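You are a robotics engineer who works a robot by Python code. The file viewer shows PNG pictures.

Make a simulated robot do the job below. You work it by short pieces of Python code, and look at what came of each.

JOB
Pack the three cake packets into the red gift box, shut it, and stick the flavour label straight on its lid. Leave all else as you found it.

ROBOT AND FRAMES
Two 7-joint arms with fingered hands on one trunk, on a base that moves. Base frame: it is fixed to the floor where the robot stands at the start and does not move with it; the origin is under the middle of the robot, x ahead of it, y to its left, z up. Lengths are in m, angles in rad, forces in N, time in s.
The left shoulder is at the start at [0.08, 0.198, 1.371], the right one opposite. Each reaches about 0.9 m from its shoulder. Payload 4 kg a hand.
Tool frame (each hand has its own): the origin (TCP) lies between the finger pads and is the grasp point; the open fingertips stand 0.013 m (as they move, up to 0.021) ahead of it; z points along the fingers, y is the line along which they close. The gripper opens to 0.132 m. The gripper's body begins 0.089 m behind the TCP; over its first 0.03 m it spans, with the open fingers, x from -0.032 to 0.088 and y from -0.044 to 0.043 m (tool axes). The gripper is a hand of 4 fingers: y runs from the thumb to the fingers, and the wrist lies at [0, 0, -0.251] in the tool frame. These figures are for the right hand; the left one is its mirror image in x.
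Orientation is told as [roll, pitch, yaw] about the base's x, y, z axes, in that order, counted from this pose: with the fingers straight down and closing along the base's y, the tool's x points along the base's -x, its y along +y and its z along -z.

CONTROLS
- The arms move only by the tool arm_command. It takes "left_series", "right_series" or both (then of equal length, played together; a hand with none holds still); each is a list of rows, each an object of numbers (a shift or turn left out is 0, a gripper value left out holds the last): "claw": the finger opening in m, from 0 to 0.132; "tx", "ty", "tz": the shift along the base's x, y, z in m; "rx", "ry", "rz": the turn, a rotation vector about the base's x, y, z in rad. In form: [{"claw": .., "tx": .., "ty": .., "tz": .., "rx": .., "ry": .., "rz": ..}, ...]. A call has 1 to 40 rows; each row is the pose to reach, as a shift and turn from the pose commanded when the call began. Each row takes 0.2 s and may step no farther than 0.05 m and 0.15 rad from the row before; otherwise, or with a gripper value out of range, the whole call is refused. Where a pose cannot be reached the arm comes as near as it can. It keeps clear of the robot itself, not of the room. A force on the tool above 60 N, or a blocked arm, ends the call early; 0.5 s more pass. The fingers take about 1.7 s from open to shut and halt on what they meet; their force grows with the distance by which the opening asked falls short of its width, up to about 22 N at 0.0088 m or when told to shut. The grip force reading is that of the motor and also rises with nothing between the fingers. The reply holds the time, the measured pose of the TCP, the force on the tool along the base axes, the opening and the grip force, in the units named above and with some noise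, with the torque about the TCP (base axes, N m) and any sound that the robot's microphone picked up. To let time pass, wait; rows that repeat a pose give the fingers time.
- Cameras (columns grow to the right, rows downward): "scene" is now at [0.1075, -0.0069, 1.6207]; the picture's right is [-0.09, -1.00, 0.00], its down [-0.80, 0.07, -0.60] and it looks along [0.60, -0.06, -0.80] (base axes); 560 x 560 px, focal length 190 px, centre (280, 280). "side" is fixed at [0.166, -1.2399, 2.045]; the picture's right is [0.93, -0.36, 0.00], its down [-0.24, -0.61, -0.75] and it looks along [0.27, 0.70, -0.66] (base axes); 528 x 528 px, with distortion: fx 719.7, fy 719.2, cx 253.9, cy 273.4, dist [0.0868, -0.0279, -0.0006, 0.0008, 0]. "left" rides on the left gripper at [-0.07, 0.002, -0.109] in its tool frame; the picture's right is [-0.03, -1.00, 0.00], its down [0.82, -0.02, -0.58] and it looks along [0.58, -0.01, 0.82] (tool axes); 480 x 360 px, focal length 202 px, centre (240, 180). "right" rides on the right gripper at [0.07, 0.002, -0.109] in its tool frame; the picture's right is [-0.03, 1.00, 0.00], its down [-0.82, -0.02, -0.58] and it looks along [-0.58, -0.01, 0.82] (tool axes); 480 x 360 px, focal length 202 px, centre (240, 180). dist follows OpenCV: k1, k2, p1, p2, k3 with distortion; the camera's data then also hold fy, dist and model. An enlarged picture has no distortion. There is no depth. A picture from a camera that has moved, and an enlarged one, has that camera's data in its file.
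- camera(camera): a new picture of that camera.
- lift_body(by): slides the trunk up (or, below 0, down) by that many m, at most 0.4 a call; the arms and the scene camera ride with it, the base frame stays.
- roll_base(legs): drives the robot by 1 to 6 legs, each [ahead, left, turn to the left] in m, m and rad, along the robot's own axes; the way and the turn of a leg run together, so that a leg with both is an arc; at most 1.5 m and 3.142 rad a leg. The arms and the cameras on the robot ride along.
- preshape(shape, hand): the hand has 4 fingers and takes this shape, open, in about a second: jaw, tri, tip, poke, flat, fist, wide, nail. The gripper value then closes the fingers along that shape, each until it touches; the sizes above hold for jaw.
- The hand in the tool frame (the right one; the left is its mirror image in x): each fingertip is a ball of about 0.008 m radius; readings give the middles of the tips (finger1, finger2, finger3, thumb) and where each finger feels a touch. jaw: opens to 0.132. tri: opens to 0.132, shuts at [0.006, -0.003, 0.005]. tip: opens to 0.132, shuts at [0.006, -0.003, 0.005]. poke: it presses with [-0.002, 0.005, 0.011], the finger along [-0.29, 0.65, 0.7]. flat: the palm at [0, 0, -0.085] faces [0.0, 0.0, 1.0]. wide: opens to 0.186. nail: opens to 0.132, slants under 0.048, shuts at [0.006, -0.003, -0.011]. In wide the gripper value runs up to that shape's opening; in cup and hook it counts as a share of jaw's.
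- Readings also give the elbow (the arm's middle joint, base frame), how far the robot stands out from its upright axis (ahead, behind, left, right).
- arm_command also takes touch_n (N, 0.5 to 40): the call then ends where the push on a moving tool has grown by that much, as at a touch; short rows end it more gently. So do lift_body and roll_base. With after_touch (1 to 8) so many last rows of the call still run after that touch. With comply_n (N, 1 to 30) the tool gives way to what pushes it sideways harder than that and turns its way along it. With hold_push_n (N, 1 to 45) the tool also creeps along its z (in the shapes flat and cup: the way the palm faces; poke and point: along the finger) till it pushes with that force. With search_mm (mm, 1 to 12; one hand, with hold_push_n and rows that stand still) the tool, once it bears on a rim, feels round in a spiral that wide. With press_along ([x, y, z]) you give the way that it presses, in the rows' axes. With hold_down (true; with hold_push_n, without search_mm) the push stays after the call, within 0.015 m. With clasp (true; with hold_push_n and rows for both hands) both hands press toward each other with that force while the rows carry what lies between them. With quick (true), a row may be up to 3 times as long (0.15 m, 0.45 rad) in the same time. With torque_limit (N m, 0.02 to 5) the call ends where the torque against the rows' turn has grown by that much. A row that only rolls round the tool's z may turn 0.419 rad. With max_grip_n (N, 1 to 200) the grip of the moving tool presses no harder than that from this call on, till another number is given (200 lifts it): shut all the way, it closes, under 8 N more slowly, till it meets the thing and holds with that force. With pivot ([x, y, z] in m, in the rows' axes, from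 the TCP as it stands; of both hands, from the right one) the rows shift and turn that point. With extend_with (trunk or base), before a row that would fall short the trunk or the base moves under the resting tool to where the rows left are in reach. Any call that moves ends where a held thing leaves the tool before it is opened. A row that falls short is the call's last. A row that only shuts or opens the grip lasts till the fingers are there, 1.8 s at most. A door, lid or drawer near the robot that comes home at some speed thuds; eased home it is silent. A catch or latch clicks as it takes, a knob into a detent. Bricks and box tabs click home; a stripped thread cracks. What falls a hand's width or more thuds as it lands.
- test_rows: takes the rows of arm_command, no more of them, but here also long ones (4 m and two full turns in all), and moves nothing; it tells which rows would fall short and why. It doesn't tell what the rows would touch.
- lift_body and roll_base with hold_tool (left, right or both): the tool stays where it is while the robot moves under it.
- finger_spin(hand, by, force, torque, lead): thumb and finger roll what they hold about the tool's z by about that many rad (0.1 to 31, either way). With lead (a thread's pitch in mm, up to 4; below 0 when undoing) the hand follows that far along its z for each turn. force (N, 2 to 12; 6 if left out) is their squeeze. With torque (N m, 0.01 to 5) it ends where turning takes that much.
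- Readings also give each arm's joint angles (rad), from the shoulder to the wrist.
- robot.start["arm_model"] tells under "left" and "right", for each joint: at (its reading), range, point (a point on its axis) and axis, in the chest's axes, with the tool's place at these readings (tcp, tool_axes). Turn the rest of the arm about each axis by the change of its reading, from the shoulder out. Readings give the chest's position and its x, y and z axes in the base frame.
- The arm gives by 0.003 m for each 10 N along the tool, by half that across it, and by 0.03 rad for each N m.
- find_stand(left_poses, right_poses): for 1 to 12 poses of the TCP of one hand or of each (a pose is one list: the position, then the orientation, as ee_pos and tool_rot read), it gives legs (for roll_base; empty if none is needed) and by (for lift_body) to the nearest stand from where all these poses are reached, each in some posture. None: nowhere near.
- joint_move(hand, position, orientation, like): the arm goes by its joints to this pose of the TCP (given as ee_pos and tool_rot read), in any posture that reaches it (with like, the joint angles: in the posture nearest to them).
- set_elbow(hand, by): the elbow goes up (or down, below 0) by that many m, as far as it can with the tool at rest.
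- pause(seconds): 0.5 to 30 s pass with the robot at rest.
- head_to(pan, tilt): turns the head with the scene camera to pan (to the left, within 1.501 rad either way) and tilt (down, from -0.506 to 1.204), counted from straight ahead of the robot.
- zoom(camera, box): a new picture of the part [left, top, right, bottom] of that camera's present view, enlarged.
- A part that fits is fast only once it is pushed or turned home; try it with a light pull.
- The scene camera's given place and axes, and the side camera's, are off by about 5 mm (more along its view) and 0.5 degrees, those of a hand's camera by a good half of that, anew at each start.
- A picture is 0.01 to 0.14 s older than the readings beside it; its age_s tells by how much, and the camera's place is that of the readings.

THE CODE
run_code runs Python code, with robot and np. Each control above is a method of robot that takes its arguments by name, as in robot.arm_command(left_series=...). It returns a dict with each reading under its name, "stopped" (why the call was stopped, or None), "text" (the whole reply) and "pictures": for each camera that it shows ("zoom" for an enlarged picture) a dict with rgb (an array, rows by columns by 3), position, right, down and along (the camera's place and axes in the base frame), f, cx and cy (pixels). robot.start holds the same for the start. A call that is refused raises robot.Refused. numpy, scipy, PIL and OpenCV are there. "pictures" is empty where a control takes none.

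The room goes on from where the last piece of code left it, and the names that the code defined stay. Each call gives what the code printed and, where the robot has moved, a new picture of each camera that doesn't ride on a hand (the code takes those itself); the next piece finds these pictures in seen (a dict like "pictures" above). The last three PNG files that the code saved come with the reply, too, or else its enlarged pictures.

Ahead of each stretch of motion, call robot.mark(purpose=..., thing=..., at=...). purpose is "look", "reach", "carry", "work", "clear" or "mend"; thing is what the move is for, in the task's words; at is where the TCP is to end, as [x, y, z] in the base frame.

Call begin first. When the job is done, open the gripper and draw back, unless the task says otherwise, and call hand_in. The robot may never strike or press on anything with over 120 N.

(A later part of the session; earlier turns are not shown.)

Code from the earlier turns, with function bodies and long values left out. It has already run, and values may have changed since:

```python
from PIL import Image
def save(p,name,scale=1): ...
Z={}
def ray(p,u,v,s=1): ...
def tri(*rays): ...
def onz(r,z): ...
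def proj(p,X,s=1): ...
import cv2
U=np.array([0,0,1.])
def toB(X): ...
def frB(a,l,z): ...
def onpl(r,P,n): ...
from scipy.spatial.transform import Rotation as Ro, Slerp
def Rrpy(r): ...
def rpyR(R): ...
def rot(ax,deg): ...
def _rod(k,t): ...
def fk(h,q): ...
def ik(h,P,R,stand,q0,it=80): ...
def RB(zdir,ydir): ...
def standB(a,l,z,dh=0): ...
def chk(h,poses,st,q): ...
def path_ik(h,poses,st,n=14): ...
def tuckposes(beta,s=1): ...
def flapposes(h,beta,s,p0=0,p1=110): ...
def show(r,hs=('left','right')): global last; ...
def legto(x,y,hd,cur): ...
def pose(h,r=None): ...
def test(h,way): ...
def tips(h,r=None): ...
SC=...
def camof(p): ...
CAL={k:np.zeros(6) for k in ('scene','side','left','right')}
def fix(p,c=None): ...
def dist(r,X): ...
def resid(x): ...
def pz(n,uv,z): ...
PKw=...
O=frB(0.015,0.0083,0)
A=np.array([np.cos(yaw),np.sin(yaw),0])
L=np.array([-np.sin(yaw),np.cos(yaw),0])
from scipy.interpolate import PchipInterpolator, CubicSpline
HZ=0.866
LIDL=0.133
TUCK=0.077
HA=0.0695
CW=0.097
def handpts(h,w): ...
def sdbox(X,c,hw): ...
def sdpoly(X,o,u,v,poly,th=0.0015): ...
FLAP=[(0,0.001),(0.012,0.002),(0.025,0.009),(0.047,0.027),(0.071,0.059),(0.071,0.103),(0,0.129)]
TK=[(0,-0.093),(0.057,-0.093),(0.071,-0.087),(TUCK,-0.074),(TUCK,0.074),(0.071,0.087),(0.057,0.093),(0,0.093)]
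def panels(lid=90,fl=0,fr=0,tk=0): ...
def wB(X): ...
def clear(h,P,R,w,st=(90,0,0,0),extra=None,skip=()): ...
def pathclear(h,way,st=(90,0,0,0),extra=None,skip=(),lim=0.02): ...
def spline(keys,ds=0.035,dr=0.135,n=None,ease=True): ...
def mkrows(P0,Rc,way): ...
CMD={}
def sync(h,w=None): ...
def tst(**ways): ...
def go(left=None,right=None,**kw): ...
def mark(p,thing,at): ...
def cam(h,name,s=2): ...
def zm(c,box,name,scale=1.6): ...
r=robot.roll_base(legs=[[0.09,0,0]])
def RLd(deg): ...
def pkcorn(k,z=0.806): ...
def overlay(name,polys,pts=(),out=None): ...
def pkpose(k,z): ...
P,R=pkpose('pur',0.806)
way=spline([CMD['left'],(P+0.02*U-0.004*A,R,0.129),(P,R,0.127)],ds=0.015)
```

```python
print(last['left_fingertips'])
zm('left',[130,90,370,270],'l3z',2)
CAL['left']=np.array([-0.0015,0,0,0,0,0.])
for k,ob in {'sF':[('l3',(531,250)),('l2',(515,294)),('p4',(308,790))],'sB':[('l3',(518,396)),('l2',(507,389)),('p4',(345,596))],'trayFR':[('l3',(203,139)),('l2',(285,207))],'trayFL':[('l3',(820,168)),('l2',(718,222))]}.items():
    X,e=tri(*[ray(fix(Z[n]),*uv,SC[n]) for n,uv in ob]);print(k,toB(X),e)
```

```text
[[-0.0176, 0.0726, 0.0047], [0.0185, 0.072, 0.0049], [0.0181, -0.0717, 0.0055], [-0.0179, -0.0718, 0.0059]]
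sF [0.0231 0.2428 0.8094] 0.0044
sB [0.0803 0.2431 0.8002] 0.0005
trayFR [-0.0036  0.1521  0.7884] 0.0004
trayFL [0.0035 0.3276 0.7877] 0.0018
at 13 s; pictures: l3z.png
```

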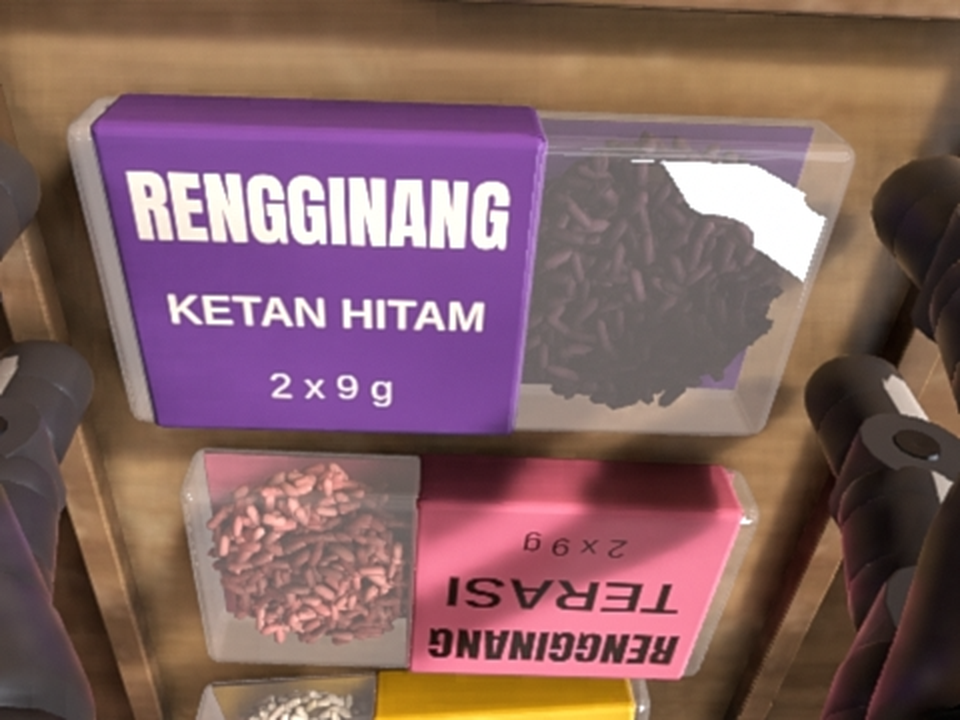

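```python
P1=P+0.006*L;P1[2]=0.8055
Pm=P+0.005*L;Pm[2]=0.809
go(left=[(Pm,R,0.127),(P1,R,0.127),(P1,R,0.104),(P1,R,0.104)],max_grip_n=4)
print(last['left_fingertips'])
cam('left','l4');zm('scene',[195,300,245,350],'p5');
```

```text
t 14.9 stopped: None
  left B [0.0515 0.2354 0.8042] rpy [  0.   -0.1 169.5] F [0.0, -0.4, 1.2] T [-0.07, 0.01, 0.03] w 0.1167 g 4.2 q [ 0.2  -0.24  0.83  0.98  2.52  1.91  0.71]
  left_touch [[-0.0192, 0.0588, 0.0047], [0.0185, 0.057, 0.0056], [0.0187, -0.0595, 0.0062], [-0.0184, -0.0579, 0.0044]]
  >> ["left joints allow a turn about the tool's z of: [3.84, -2.269]"]
  err left [-0.0003 -0.0008 -0.0013] 0.002
[[-0.018, 0.0656, 0.0076], [0.0172, 0.0641, 0.0062], [0.0175, -0.0654, 0.0062], [-0.0177, -0.0642, 0.0064]]
at 15 s; pictures: scene, side, l4.png, p5.png
```

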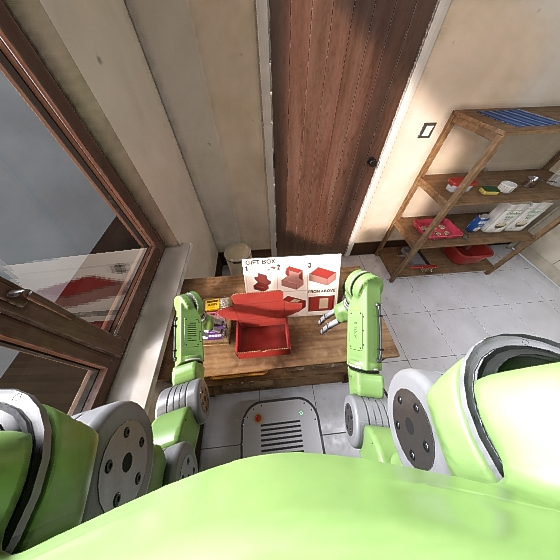

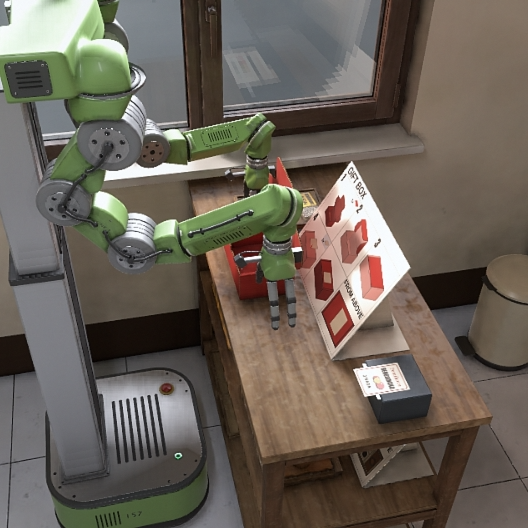

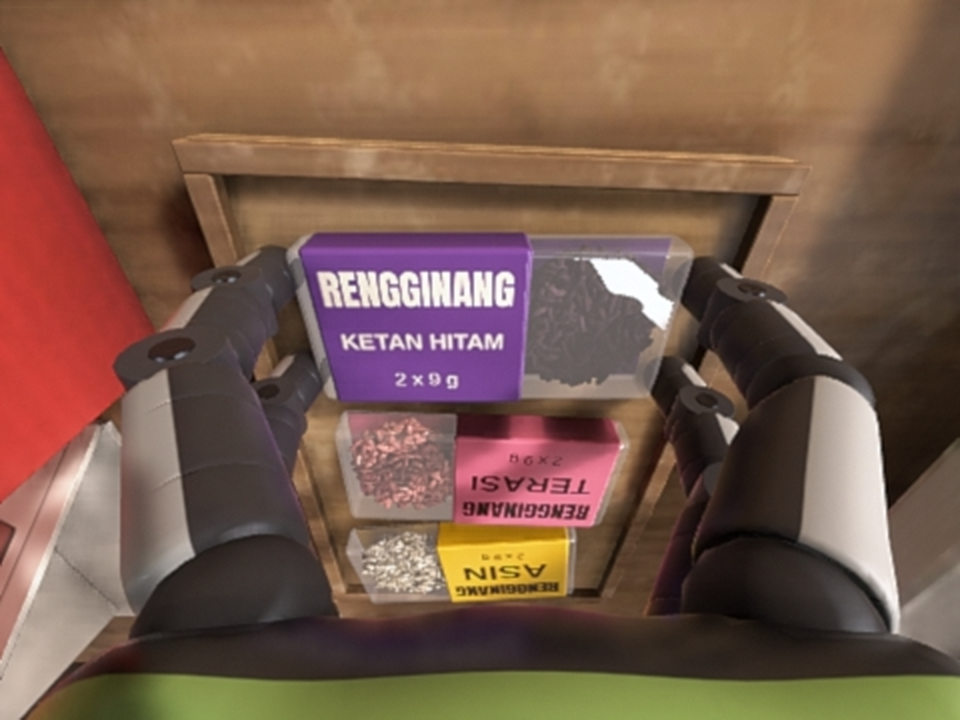

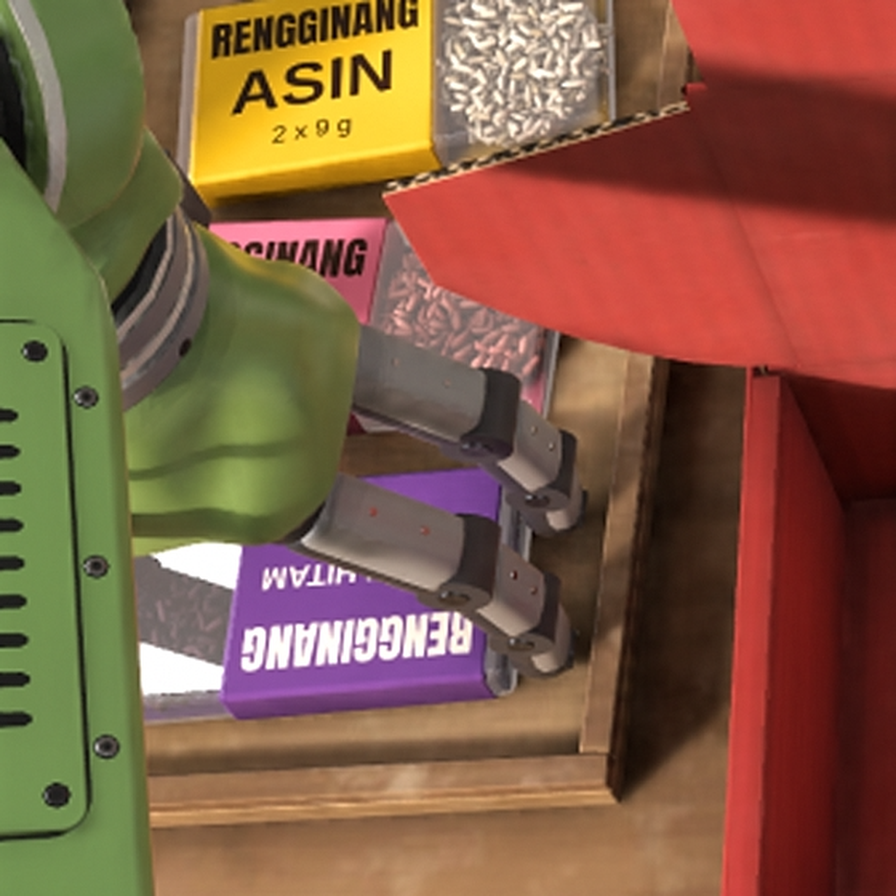

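```python
PKX=np.array([[x,y,0.011,0.008] for x in (-0.018,0.018) for y in (-0.05,-0.025,0,0.025,0.05)])
w=0.104;R=CMD['left'][1];Rp=RLd(0)
way=spline([CMD['left'],(frB(0.045,0.235,0.83),R,w),(frB(0.012,0.215,0.885),Rp,w),(frB(0.002,0.14,0.905),Rp,w),(frB(0.002,0.04,0.903),Rp,w),(frB(0.003,0.002,0.87),Rp,w),(frB(0.003,0,0.812),Rp,w)],ds=0.03)
pathclear('left',[(a,b,0.117) for a,b,c in way],extra=PKX);tst(left=way)
mark('carry','purple cake packet',frB(0.003,0,0.802))
go(left=way)
if not last['stopped']:
    go(left=[(frB(0.003,0,z),Rp,w) for z in (0.807,0.804,0.802,0.800,0.798)],touch_n=2)
cam('left','l5');zm('scene',[215,280,305,370],'b4');
```

```text
left 14 rows; near: {'table': (0.011, 13), 'wallL': (0.0188, 8), 'lid': (0.014, 12), 'flapL': (0.0121, 1), 'tuck': (0.005, 12)}
every row is in reach
t 16.4 stopped: stopped in row 5 (left hand): the held thing left the tool; the commanded pose is now the measured one
  left B [0.0171 0.2182 0.8784] rpy [ -0.3  -0.1 170.8] F [-0.4, -0.7, -0.2] T [0.01, 0.02, 0.01] w 0.1083 g 3.4 q [ 0.17 -0.48  1.07  1.17  2.36  2.2   0.61]
  left_touch [None, [0.0181, 0.0584, 0.0058], [0.0171, -0.0576, 0.0062], None]
  >> ["left joints allow a turn about the tool's z of: [3.665, -2.618]", 'stopped in row 5 (left hand): the held thing left the tool; the commanded pose is now the measured one']
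  err left [0.0141 0.2182 0.0664] 0.009
at 17 s; pictures: scene, side, l5.png, b4.png
```

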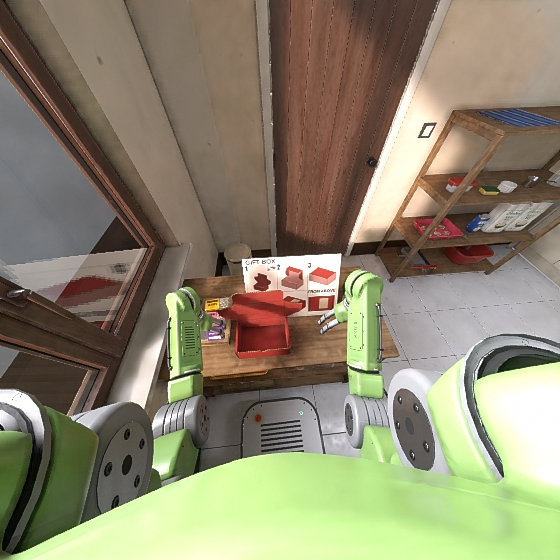

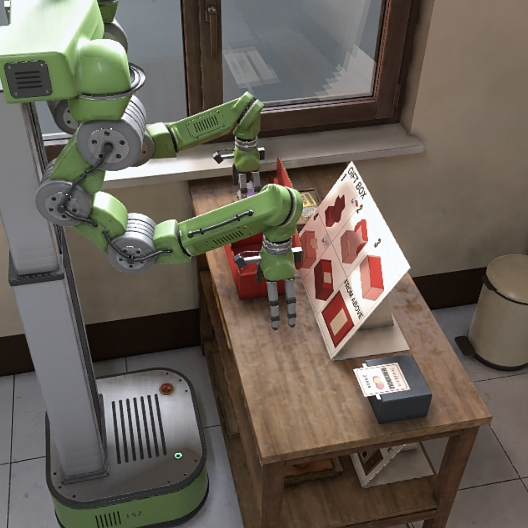

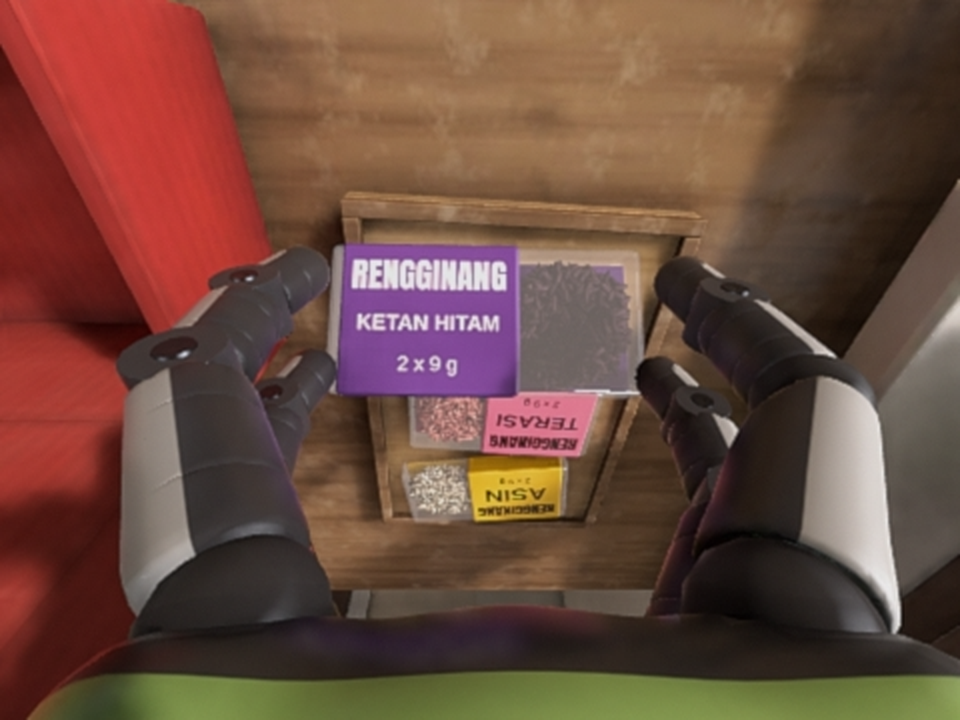

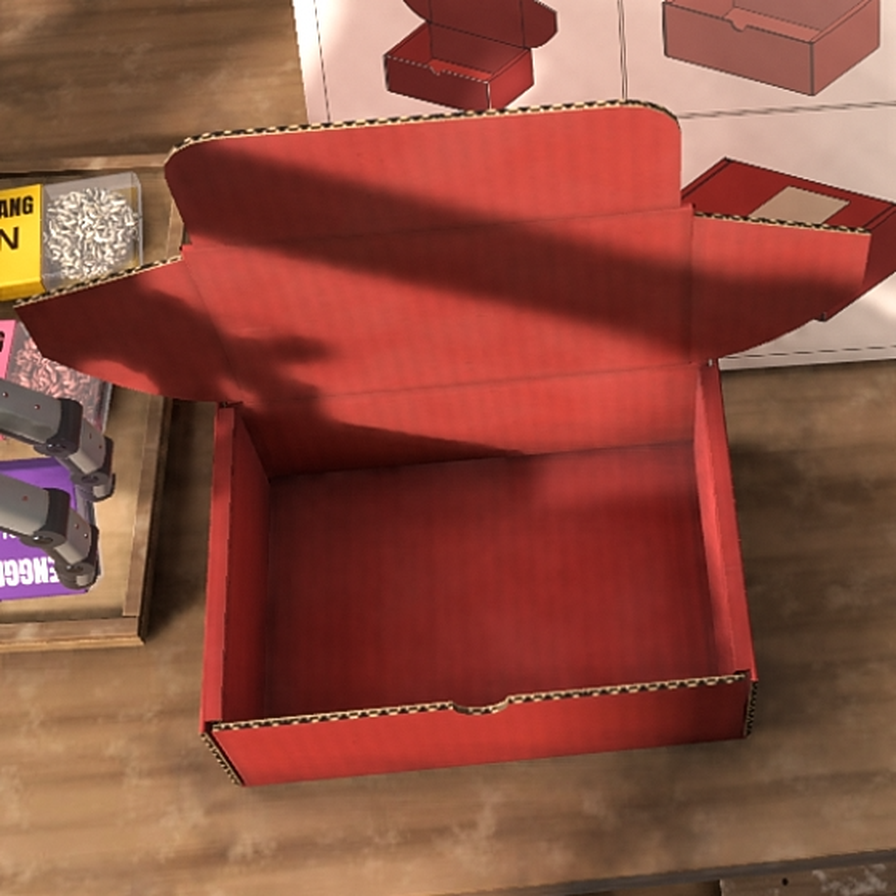

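```python
print(last['text'])
zm('side',[215,145,285,215],'h4',1.7);zm('left',[120,90,360,270],'l5z',2);zm('scene',[190,298,240,348],'p6');
```

```text
t: 16.4
left_ee_pos: [0.7571, 0.3211, 0.8784]
left_tool_rot: [-0.005, -0.001, 2.981]
left_ft_force: [-0.4, -0.7, -0.2]
left_wrist_torque: [0.01, 0.02, 0.01]
left_width: 0.1083
left_grasp_force: 3.4
left_shape: jaw
left_fingertips: [[-0.0181, 0.0571, 0.0074], [0.0174, 0.0617, 0.0057], [0.0178, -0.0614, 0.0047], [-0.0182, -0.0593, 0.0066]]
left_touch: [-, [0.0181, 0.0584, 0.0058], [0.0171, -0.0576, 0.0062], -]
left_joint angles: [0.169, -0.482, 1.073, 1.171, 2.363, 2.196, 0.607]
left_elbow: [0.4478, 0.3107, 1.1064]
right_ee_pos: [0.6342, -0.184, 0.953]
right_tool_rot: [0.001, 0.004, -0.145]
right_ft_force: [0.0, -0.6, 0.0]
right_wrist_torque: [-0.03, -0.01, 0.02]
right_width: 0.1318
right_grasp_force: 0.1
right_shape: jaw
right_fingertips: [[0.018, 0.0738, 0.005], [-0.0177, 0.0746, 0.0055], [-0.0174, -0.0734, 0.0051], [0.0186, -0.0736, 0.0048]]
right_joint angles: [0.204, -0.653, 1.161, 1.487, 2.032, 2.655, 0.257]
right_elbow: [0.357, -0.0849, 1.1127]
left joints allow a turn about the tool's z of: [3.665, -2.618]
trunk travel left (down, up): [-0.784, 0.056]
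robot x, y, heading: [0.3007, 0.1257, -0.143]
stands out: [0.49, 0.275, 0.334, 0.342]
chest position: [0.2982, 0.1269, 1.3736]
chest axes: [[0.9899, -0.1419, -0.002], [0.1419, 0.9899, -0.0004], [0.0021, 0.0001, 1.0]]
head pan, tilt: [-0.094, 0.925]
stopped in row 5 (left hand): the held thing left the tool; the commanded pose is now the measured one
at 17 s; pictures: h4.png, l5z.png, p6.png
```

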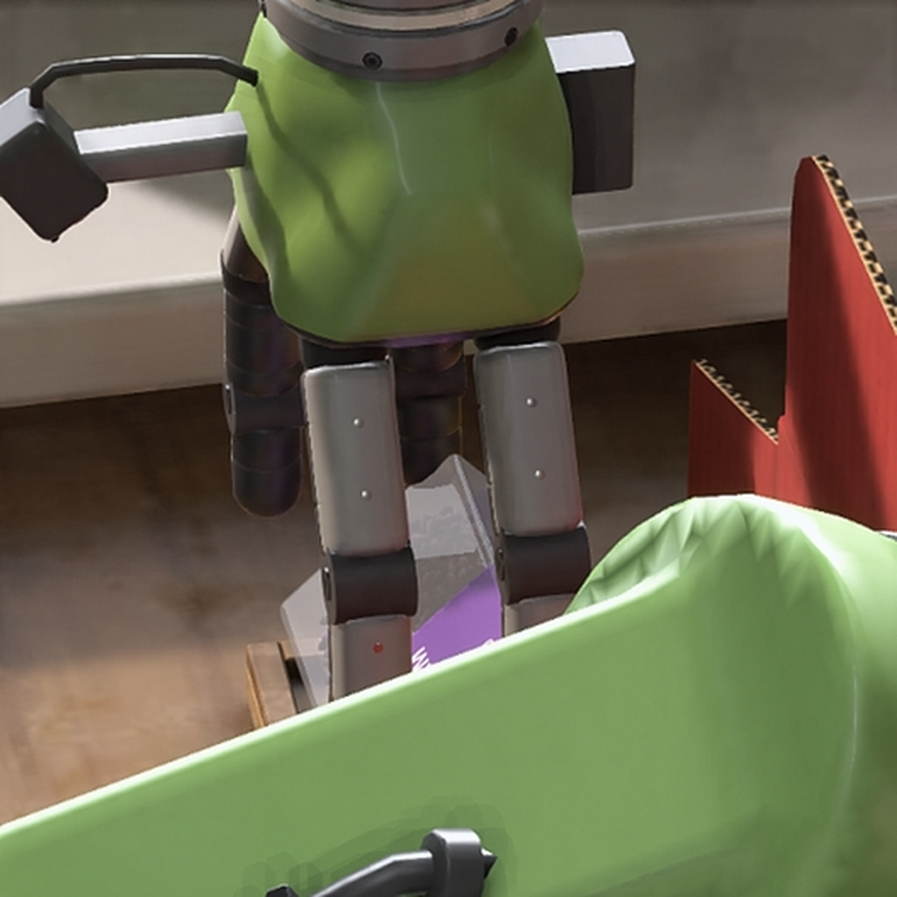

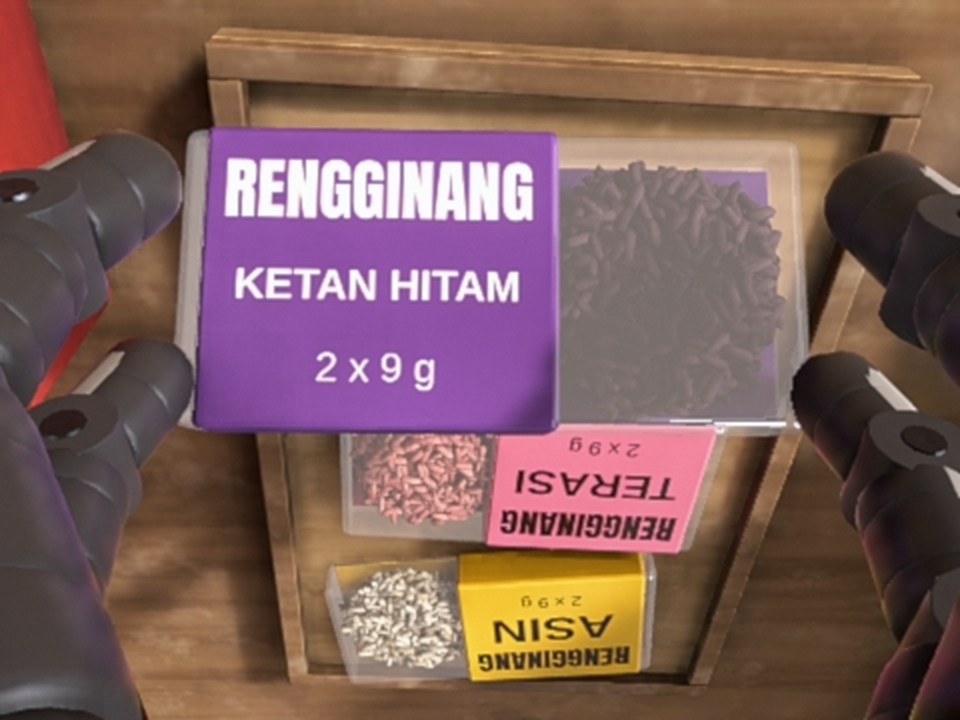

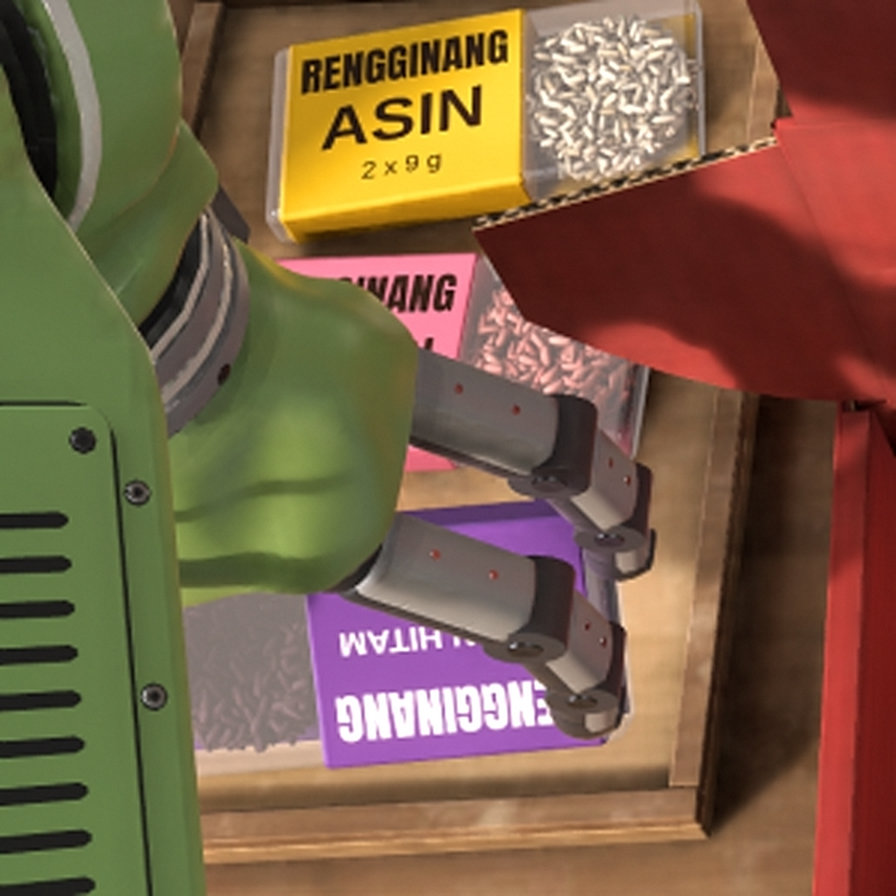

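```python
r=robot.camera(camera='left');print('\n'.join(l for l in r['text'].split('\n') if l.startswith(('t:','left'))))
P,R=pose('left',r)
for k,ob in {'sF':[('l5z',(556,133)),('p6',(327,767))],'sB':[('l5z',(558,431)),('p6',(305,525))],'topBL':[('l5z',(808,428)),('h4',(457,455))],'topFL':[('l5z',(797,143)),('h4',(281,607))]}.items():
    X,e=tri(*[ray(fix(Z[n]),*uv,SC[n]) for n,uv in ob]);print(k,toB(X),R.T@(X-P),e)
```

```text
Traceback (most recent call last):
  File "code24", line 2, in <module>
    P,R=pose('left',r)
        ~~~~^^^^^^^^^^
  File "code11", line 2, in pose
    r=r or last; return np.array(r[h+'_ee_pos']),Rrpy(r[h+'_tool_rot'])
                                 ~^^^^^^^^^^^^^
KeyError: 'left_ee_pos'
at 17 s; pictures: none, as the robot has not moved
```

```python
P,R=pose('left')
for k,ob in {'sF':[('l5z',(556,133)),('p6',(327,767))],'sB':[('l5z',(558,431)),('p6',(305,525))],'topBL':[('l5z',(808,428)),('h4',(457,455))],'topFL':[('l5z',(797,143)),('h4',(281,607))]}.items():
    X,e=tri(*[ray(fix(Z[n]),*uv,SC[n]) for n,uv in ob]);print(k,toB(X),R.T@(X-P),e)
print([np.round(proj(fix(Z['l5z']),t,2)) for t in tips('left')])
print([np.round(proj(fix(Z['p6']),t,1.6)) for t in tips('left')])
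```

```text
sF [0.0027 0.2334 0.8312] [-0.0145 -0.0149  0.0473] 0.0017
sB [0.0501 0.2347 0.8643] [ 0.0329 -0.0168  0.0141] 0.0003
topBL [0.0435 0.2805 0.8712] [ 0.026  -0.0625  0.0075] 0.0012
topFL [0.0023 0.2795 0.8362] [-0.0152 -0.061   0.0425] 0.0021
[array([105., 197.]), array([125., 388.]), array([820., 406.]), array([866., 215.])]
[array([593., 701.]), array([626., 548.]), array([ 87., 586.]), array([ 70., 741.])]
at 17 s; pictures: none, as the robot has not moved
```

```python
R=CMD['left'][1];R2=RLd(-1.5);w=0.104
mark('mend','purple cake packet',frB(0.052,0.237,0.80))
way=spline([CMD['left'],(frB(0.029,0.236,0.846),R2,w),(frB(0.038,0.237,0.833),R2,w),(frB(0.046,0.237,0.822),R2,w),(frB(0.050,0.237,0.815),R2,w)],ds=0.008)
print(len(way))
go(left=way,touch_n=3)
cam('left','l6');zm('scene',[190,298,240,348],'p7');
```

```text
11
t 20.4 stopped: stopped in row 11 (left hand): the force on the tool changed by as much as was asked; the commanded pose now lies on the row's line, as far along as the tool got
  left B [0.0458 0.2371 0.819 ] rpy [  0.    0.3 169.7] F [0.5, -0.8, -0.2] T [-0.01, -0.02, 0.0] w 0.0995 g 4.4 q [ 0.21 -0.28  0.86  1.04  2.49  1.97  0.68]
  >> ["left joints allow a turn about the tool's z of: [3.84, -2.443]", "stopped in row 11 (left hand): the force on the tool changed by as much as was asked; the commanded pose now lies on the row's line, as far along as the tool got"]
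  err left [-0.0042  0.0001  0.004 ] 0.005
at 20 s; pictures: scene, side, l6.png, p7.png
```

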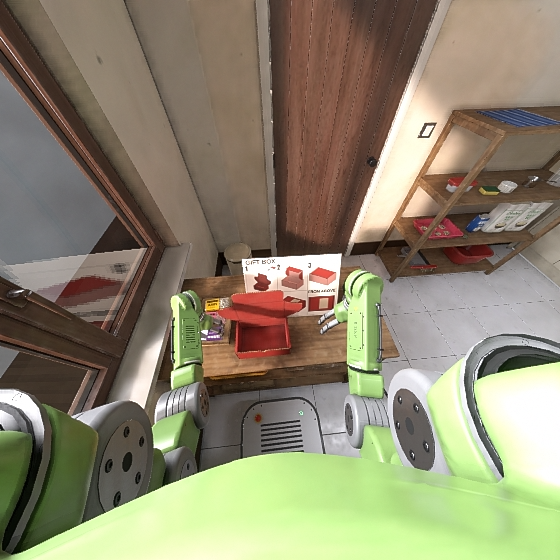

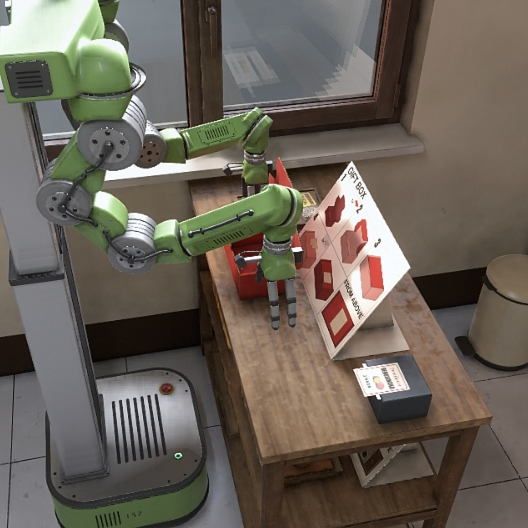

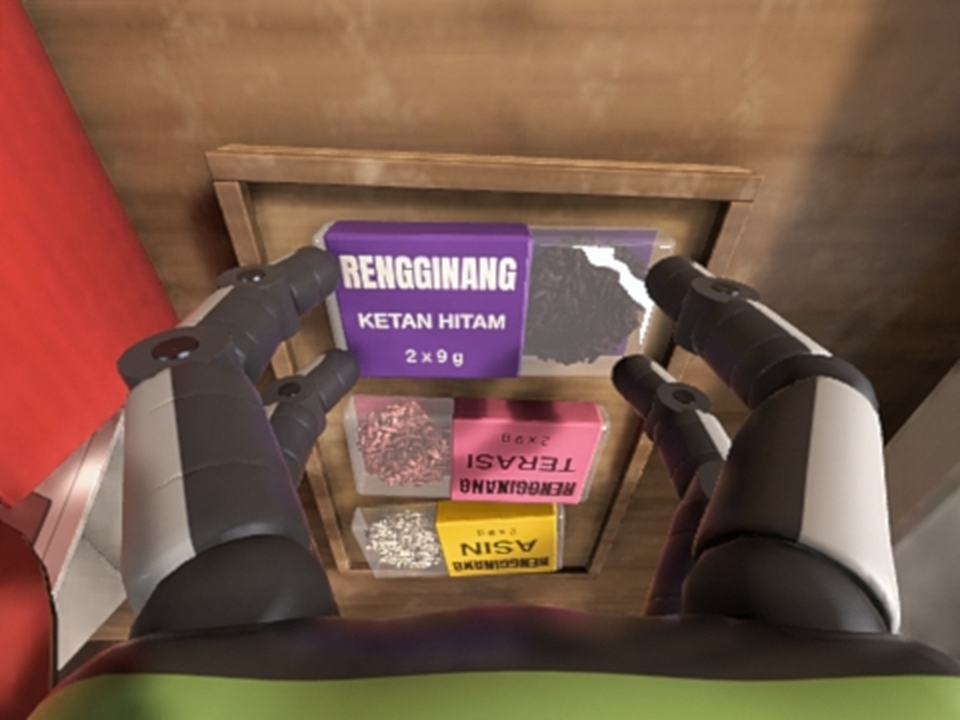

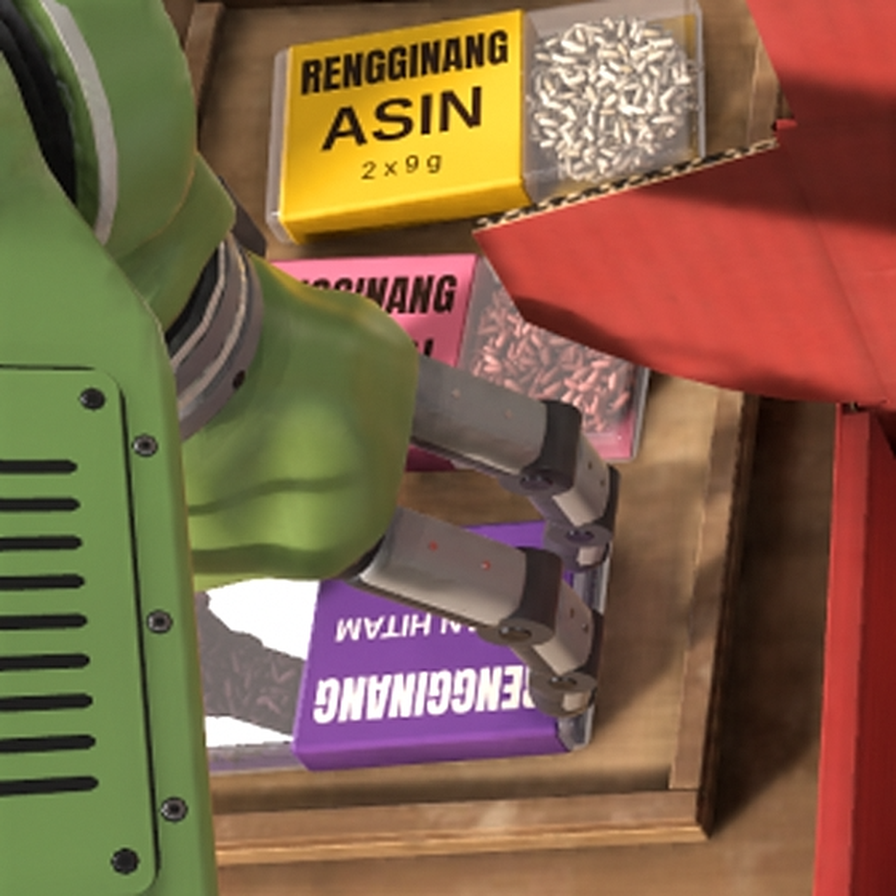

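```python
CAL['left']=np.array([-0.0015,0.0003,0,0,0,0.])
def rect(name,z,a0,a1,l0,l1,res=0.0002):
    p=fix(Z[name]);aa=np.arange(a1,a0,-res);ll=np.arange(l1,l0,-res);Lg,Ag=np.meshgrid(ll,aa)
    X=O+Ag[...,None]*A+Lg[...,None]*L+z*U-p['position'];d=X@p['along']
    u=p['cx']+p['f']*(X@p['right'])/d-0.5;v=p['cy']+p['f']*(X@p['down'])/d-0.5
    return cv2.remap(np.asarray(p['rgb']).astype(np.uint8),u.astype(np.float32),v.astype(np.float32),cv2.INTER_CUBIC)
def grid(im,a1,l1,res,step=0.01):
    im=im.copy()
    for a in np.arange(np.floor(a1/step)*step,a1-im.shape[0]*res,-step):
        y=int(round((a1-a)/res));cv2.line(im,(0,y),(12,y),(0,255,255),1);cv2.putText(im,f'{a*1000:.0f}',(14,y+4),0,0.4,(0,255,255),1)
    for l in np.arange(np.floor(l1/step)*step,l1-im.shape[1]*res,-step):
        x=int(round((l1-l)/res));cv2.line(im,(x,0),(x,12),(0,255,255),1);cv2.putText(im,f'{l*1000:.0f}',(x-12,24),0,0.4,(0,255,255),1)
    return im
for z in (0.800,0.803,0.806):
    i1=rect('p7',z,0.025,0.08,0.175,0.245);i2=rect('l6',z,0.025,0.08,0.175,0.245)
    g1=cv2.cvtColor(i1,cv2.COLOR_RGB2GRAY).astype(np.float32);g2=cv2.cvtColor(i2,cv2.COLOR_RGB2GRAY).astype(np.float32)
    m=np.zeros(g1.shape,np.uint8);m[110:262,8:255]=1
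    W=np.eye(2,3,dtype=np.float32)
    try:
        cc,W=cv2.findTransformECC(g2,g1,W,cv2.MOTION_AFFINE,(3,200,1e-6),m,9);print(z,cc,W)
    except Exception as e: print('fail')
im=np.vstack([grid(rect(n,z,0.0,0.1,0.14,0.335),0.1,0.335,0.0002) for n,z in (('p7',0.803),('l6',0.803))]);Image.fromarray(im).save('rc.png')
im=grid(rect('p4',0.797,0.0,0.26,0.14,0.335,0.00025),0.26,0.335,0.00025);Image.fromarray(im).save('rd.png')
```

```text
0.8 0.8183420429329407 [[ 0.9591  0.0049 -6.6643]
 [-0.0023  0.9714  1.0636]]
0.803 0.8134725718675679 [[ 0.9781  0.0056 -2.4322]
 [-0.0048  0.9958 -4.8422]]
0.806 0.8179170488202275 [[  0.9993   0.0052   1.8214]
 [ -0.0073   1.0229 -11.7473]]
at 20 s; pictures: rc.png, rd.png
```

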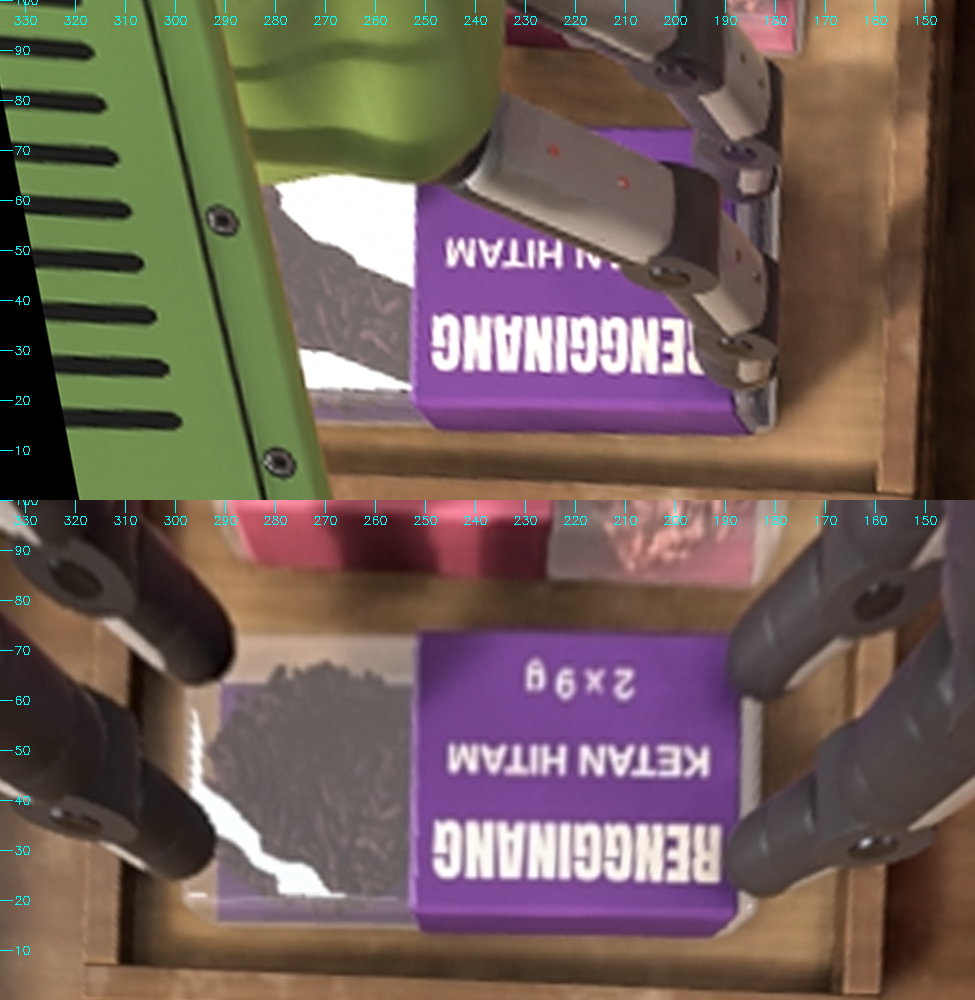

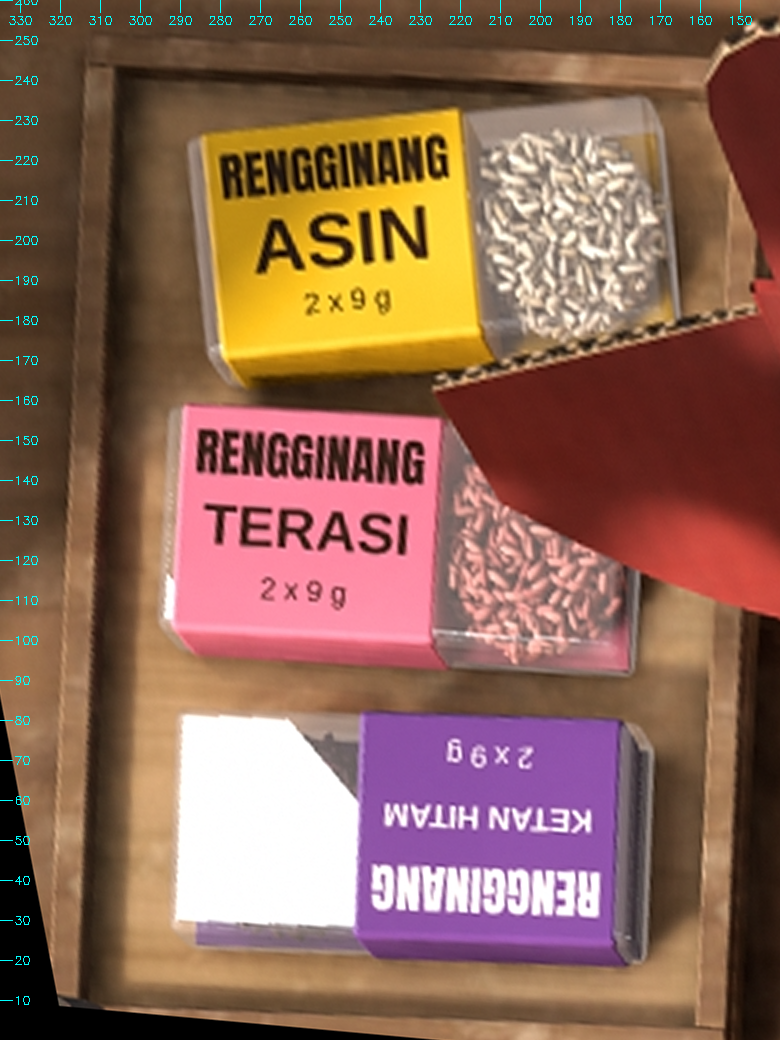

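```python
R2=RLd(-0.7)
go(left=[(frB(0.0475,0.2385,0.8205),R2,0.124)]*2+[(frB(0.0475,0.2385,0.811),R2,0.124)])
go(left=[(frB(0.0475,0.2385,z),R2,0.124) for z in (0.807,0.804,0.802,0.8005)],touch_n=3)
print(last['left_fingertips'])
cam('left','l7');
```

```text
t 22.1 stopped: None
  left B [0.0477 0.2394 0.813 ] rpy [ -0.1  -0.1 170.2] F [-0.7, 0.5, 0.2] T [0.01, -0.01, 0.01] w 0.1235 g 0.1 q [ 0.21 -0.25  0.84  1.01  2.5   1.96  0.7 ]
  >> ["left joints allow a turn about the tool's z of: [3.84, -2.269]"]
  err left [0.0002 0.0009 0.002 ] 0.006
t 23.3 stopped: stopped in row 4 (left hand): the force on the tool changed by as much as was asked; the commanded pose now lies on the row's line, as far along as the tool got
  left B [0.0471 0.2387 0.8073] rpy [ -0.2  -0.1 170.2] F [0.2, -0.4, -0.4] T [0.03, -0.01, -0.01] w 0.1235 g 0.0 q [ 0.21 -0.25  0.82  1.01  2.51  1.94  0.71]
  left_touch [None, None, [0.0196, -0.0731, 0.0115], None]
  >> ["left joints allow a turn about the tool's z of: [3.84, -2.269]", "stopped in row 4 (left hand): the force on the tool changed by as much as was asked; the commanded pose now lies on the row's line, as far along as the tool got"]
  err left [-0.0004  0.0002  0.0068] 0.007
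[[-0.0172, 0.0696, 0.004], [0.0189, 0.0695, 0.0054], [0.0181, -0.0701, 0.005], [-0.0175, -0.0702, 0.0049]]
at 23 s; pictures: scene, side, l7.png
```

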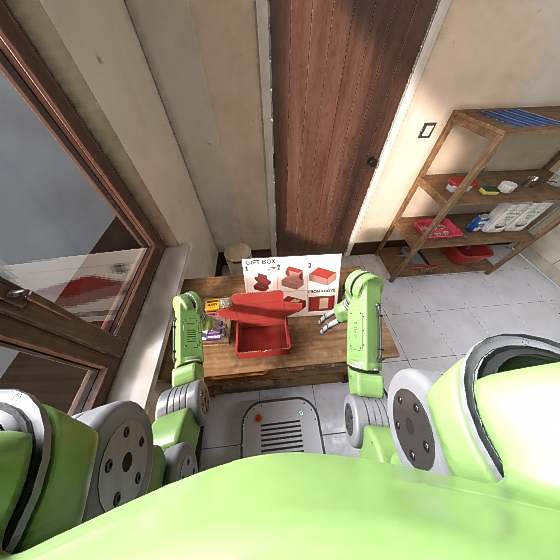

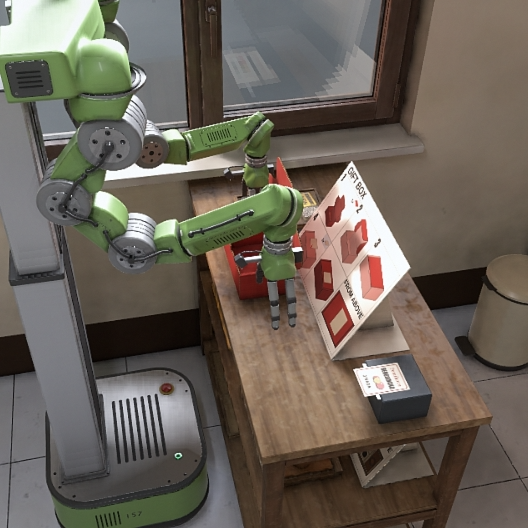

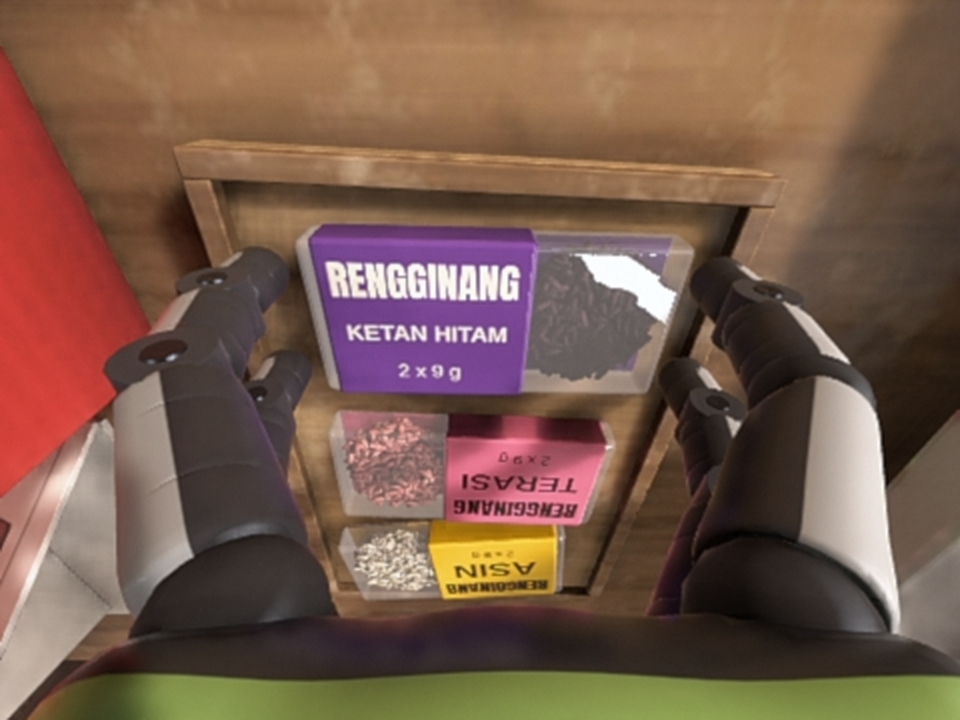

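```python
R2=RLd(-1.6)
go(left=[(frB(0.0475,0.2365,0.8085),R2,0.119),(frB(0.0475,0.2355,0.8075),R2,0.119)]+[(frB(0.0475,0.2355,z),R2,0.119) for z in (0.804,0.802)],max_grip_n=10)
Pg=CMD['left'][0]
go(left=[(Pg,R2,0.100)]*2)
print(last['left_fingertips']);cam('left','l8')
go(left=[(Pg+0.006*U,R2,None),(Pg+0.016*U,R2,None)]);CMD['left']=(CMD['left'][0],CMD['left'][1],0.1)
print(last['left_fingertips']);cam('left','l9');
```

```text
t 24.6 stopped: None
  left B [0.0471 0.2356 0.8047] rpy [  0.2   0.4 169.7] F [-0.2, -1.1, 3.1] T [0.05, 0.0, 0.01] w 0.1167 g 1.6 q [ 0.21 -0.24  0.81  1.01  2.53  1.92  0.71]
  left_touch [[-0.0179, 0.0587, 0.0063], [0.0183, 0.0577, 0.0049], [0.0184, -0.0602, 0.0076], [-0.0192, -0.0584, 0.0041]]
  >> ["left joints allow a turn about the tool's z of: [3.84, -2.269]"]
  err left [-0.0004  0.0001  0.0027] 0.008
t 25.3 stopped: None
  left B [0.0474 0.2358 0.8051] rpy [  0.1   0.4 169.7] F [0.1, 1.0, 4.5] T [0.05, -0.02, 0.01] w 0.1167 g 10.7 q [ 0.21 -0.24  0.81  1.01  2.53  1.92  0.71]
  left_touch [[-0.0196, 0.0602, 0.0086], [0.0177, 0.0584, 0.0071], [0.0183, -0.0603, 0.0081], [-0.018, -0.0594, 0.0034]]
  >> ["left joints allow a turn about the tool's z of: [3.84, -2.269]"]
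  err left [-0.0001  0.0003  0.0031] 0.007
[[-0.0186, 0.0628, 0.0074], [0.0179, 0.0633, 0.0067], [0.0181, -0.0643, 0.0061], [-0.0181, -0.0641, 0.0074]]
t 26.2 stopped: None
  left B [0.0465 0.2352 0.819 ] rpy [  0.2   0.4 169.7] F [0.0, 0.2, -0.6] T [0.01, 0.02, 0.03] w 0.1165 g 10.0 q [ 0.21 -0.27  0.85  1.04  2.5   1.97  0.68]
  left_touch [[-0.018, 0.0584, 0.0065], [0.0183, 0.0584, 0.0068], [0.0179, -0.0576, 0.007], [-0.0178, -0.0584, 0.0022]]
  >> ["left joints allow a turn about the tool's z of: [3.84, -2.269]"]
  err left [-0.001  -0.0003  0.001 ] 0.008
[[-0.0186, 0.0628, 0.0074], [0.0179, 0.0633, 0.0067], [0.0178, -0.0647, 0.0071], [-0.0181, -0.0641, 0.0074]]
at 26 s; pictures: scene, side, l8.png, l9.png
```

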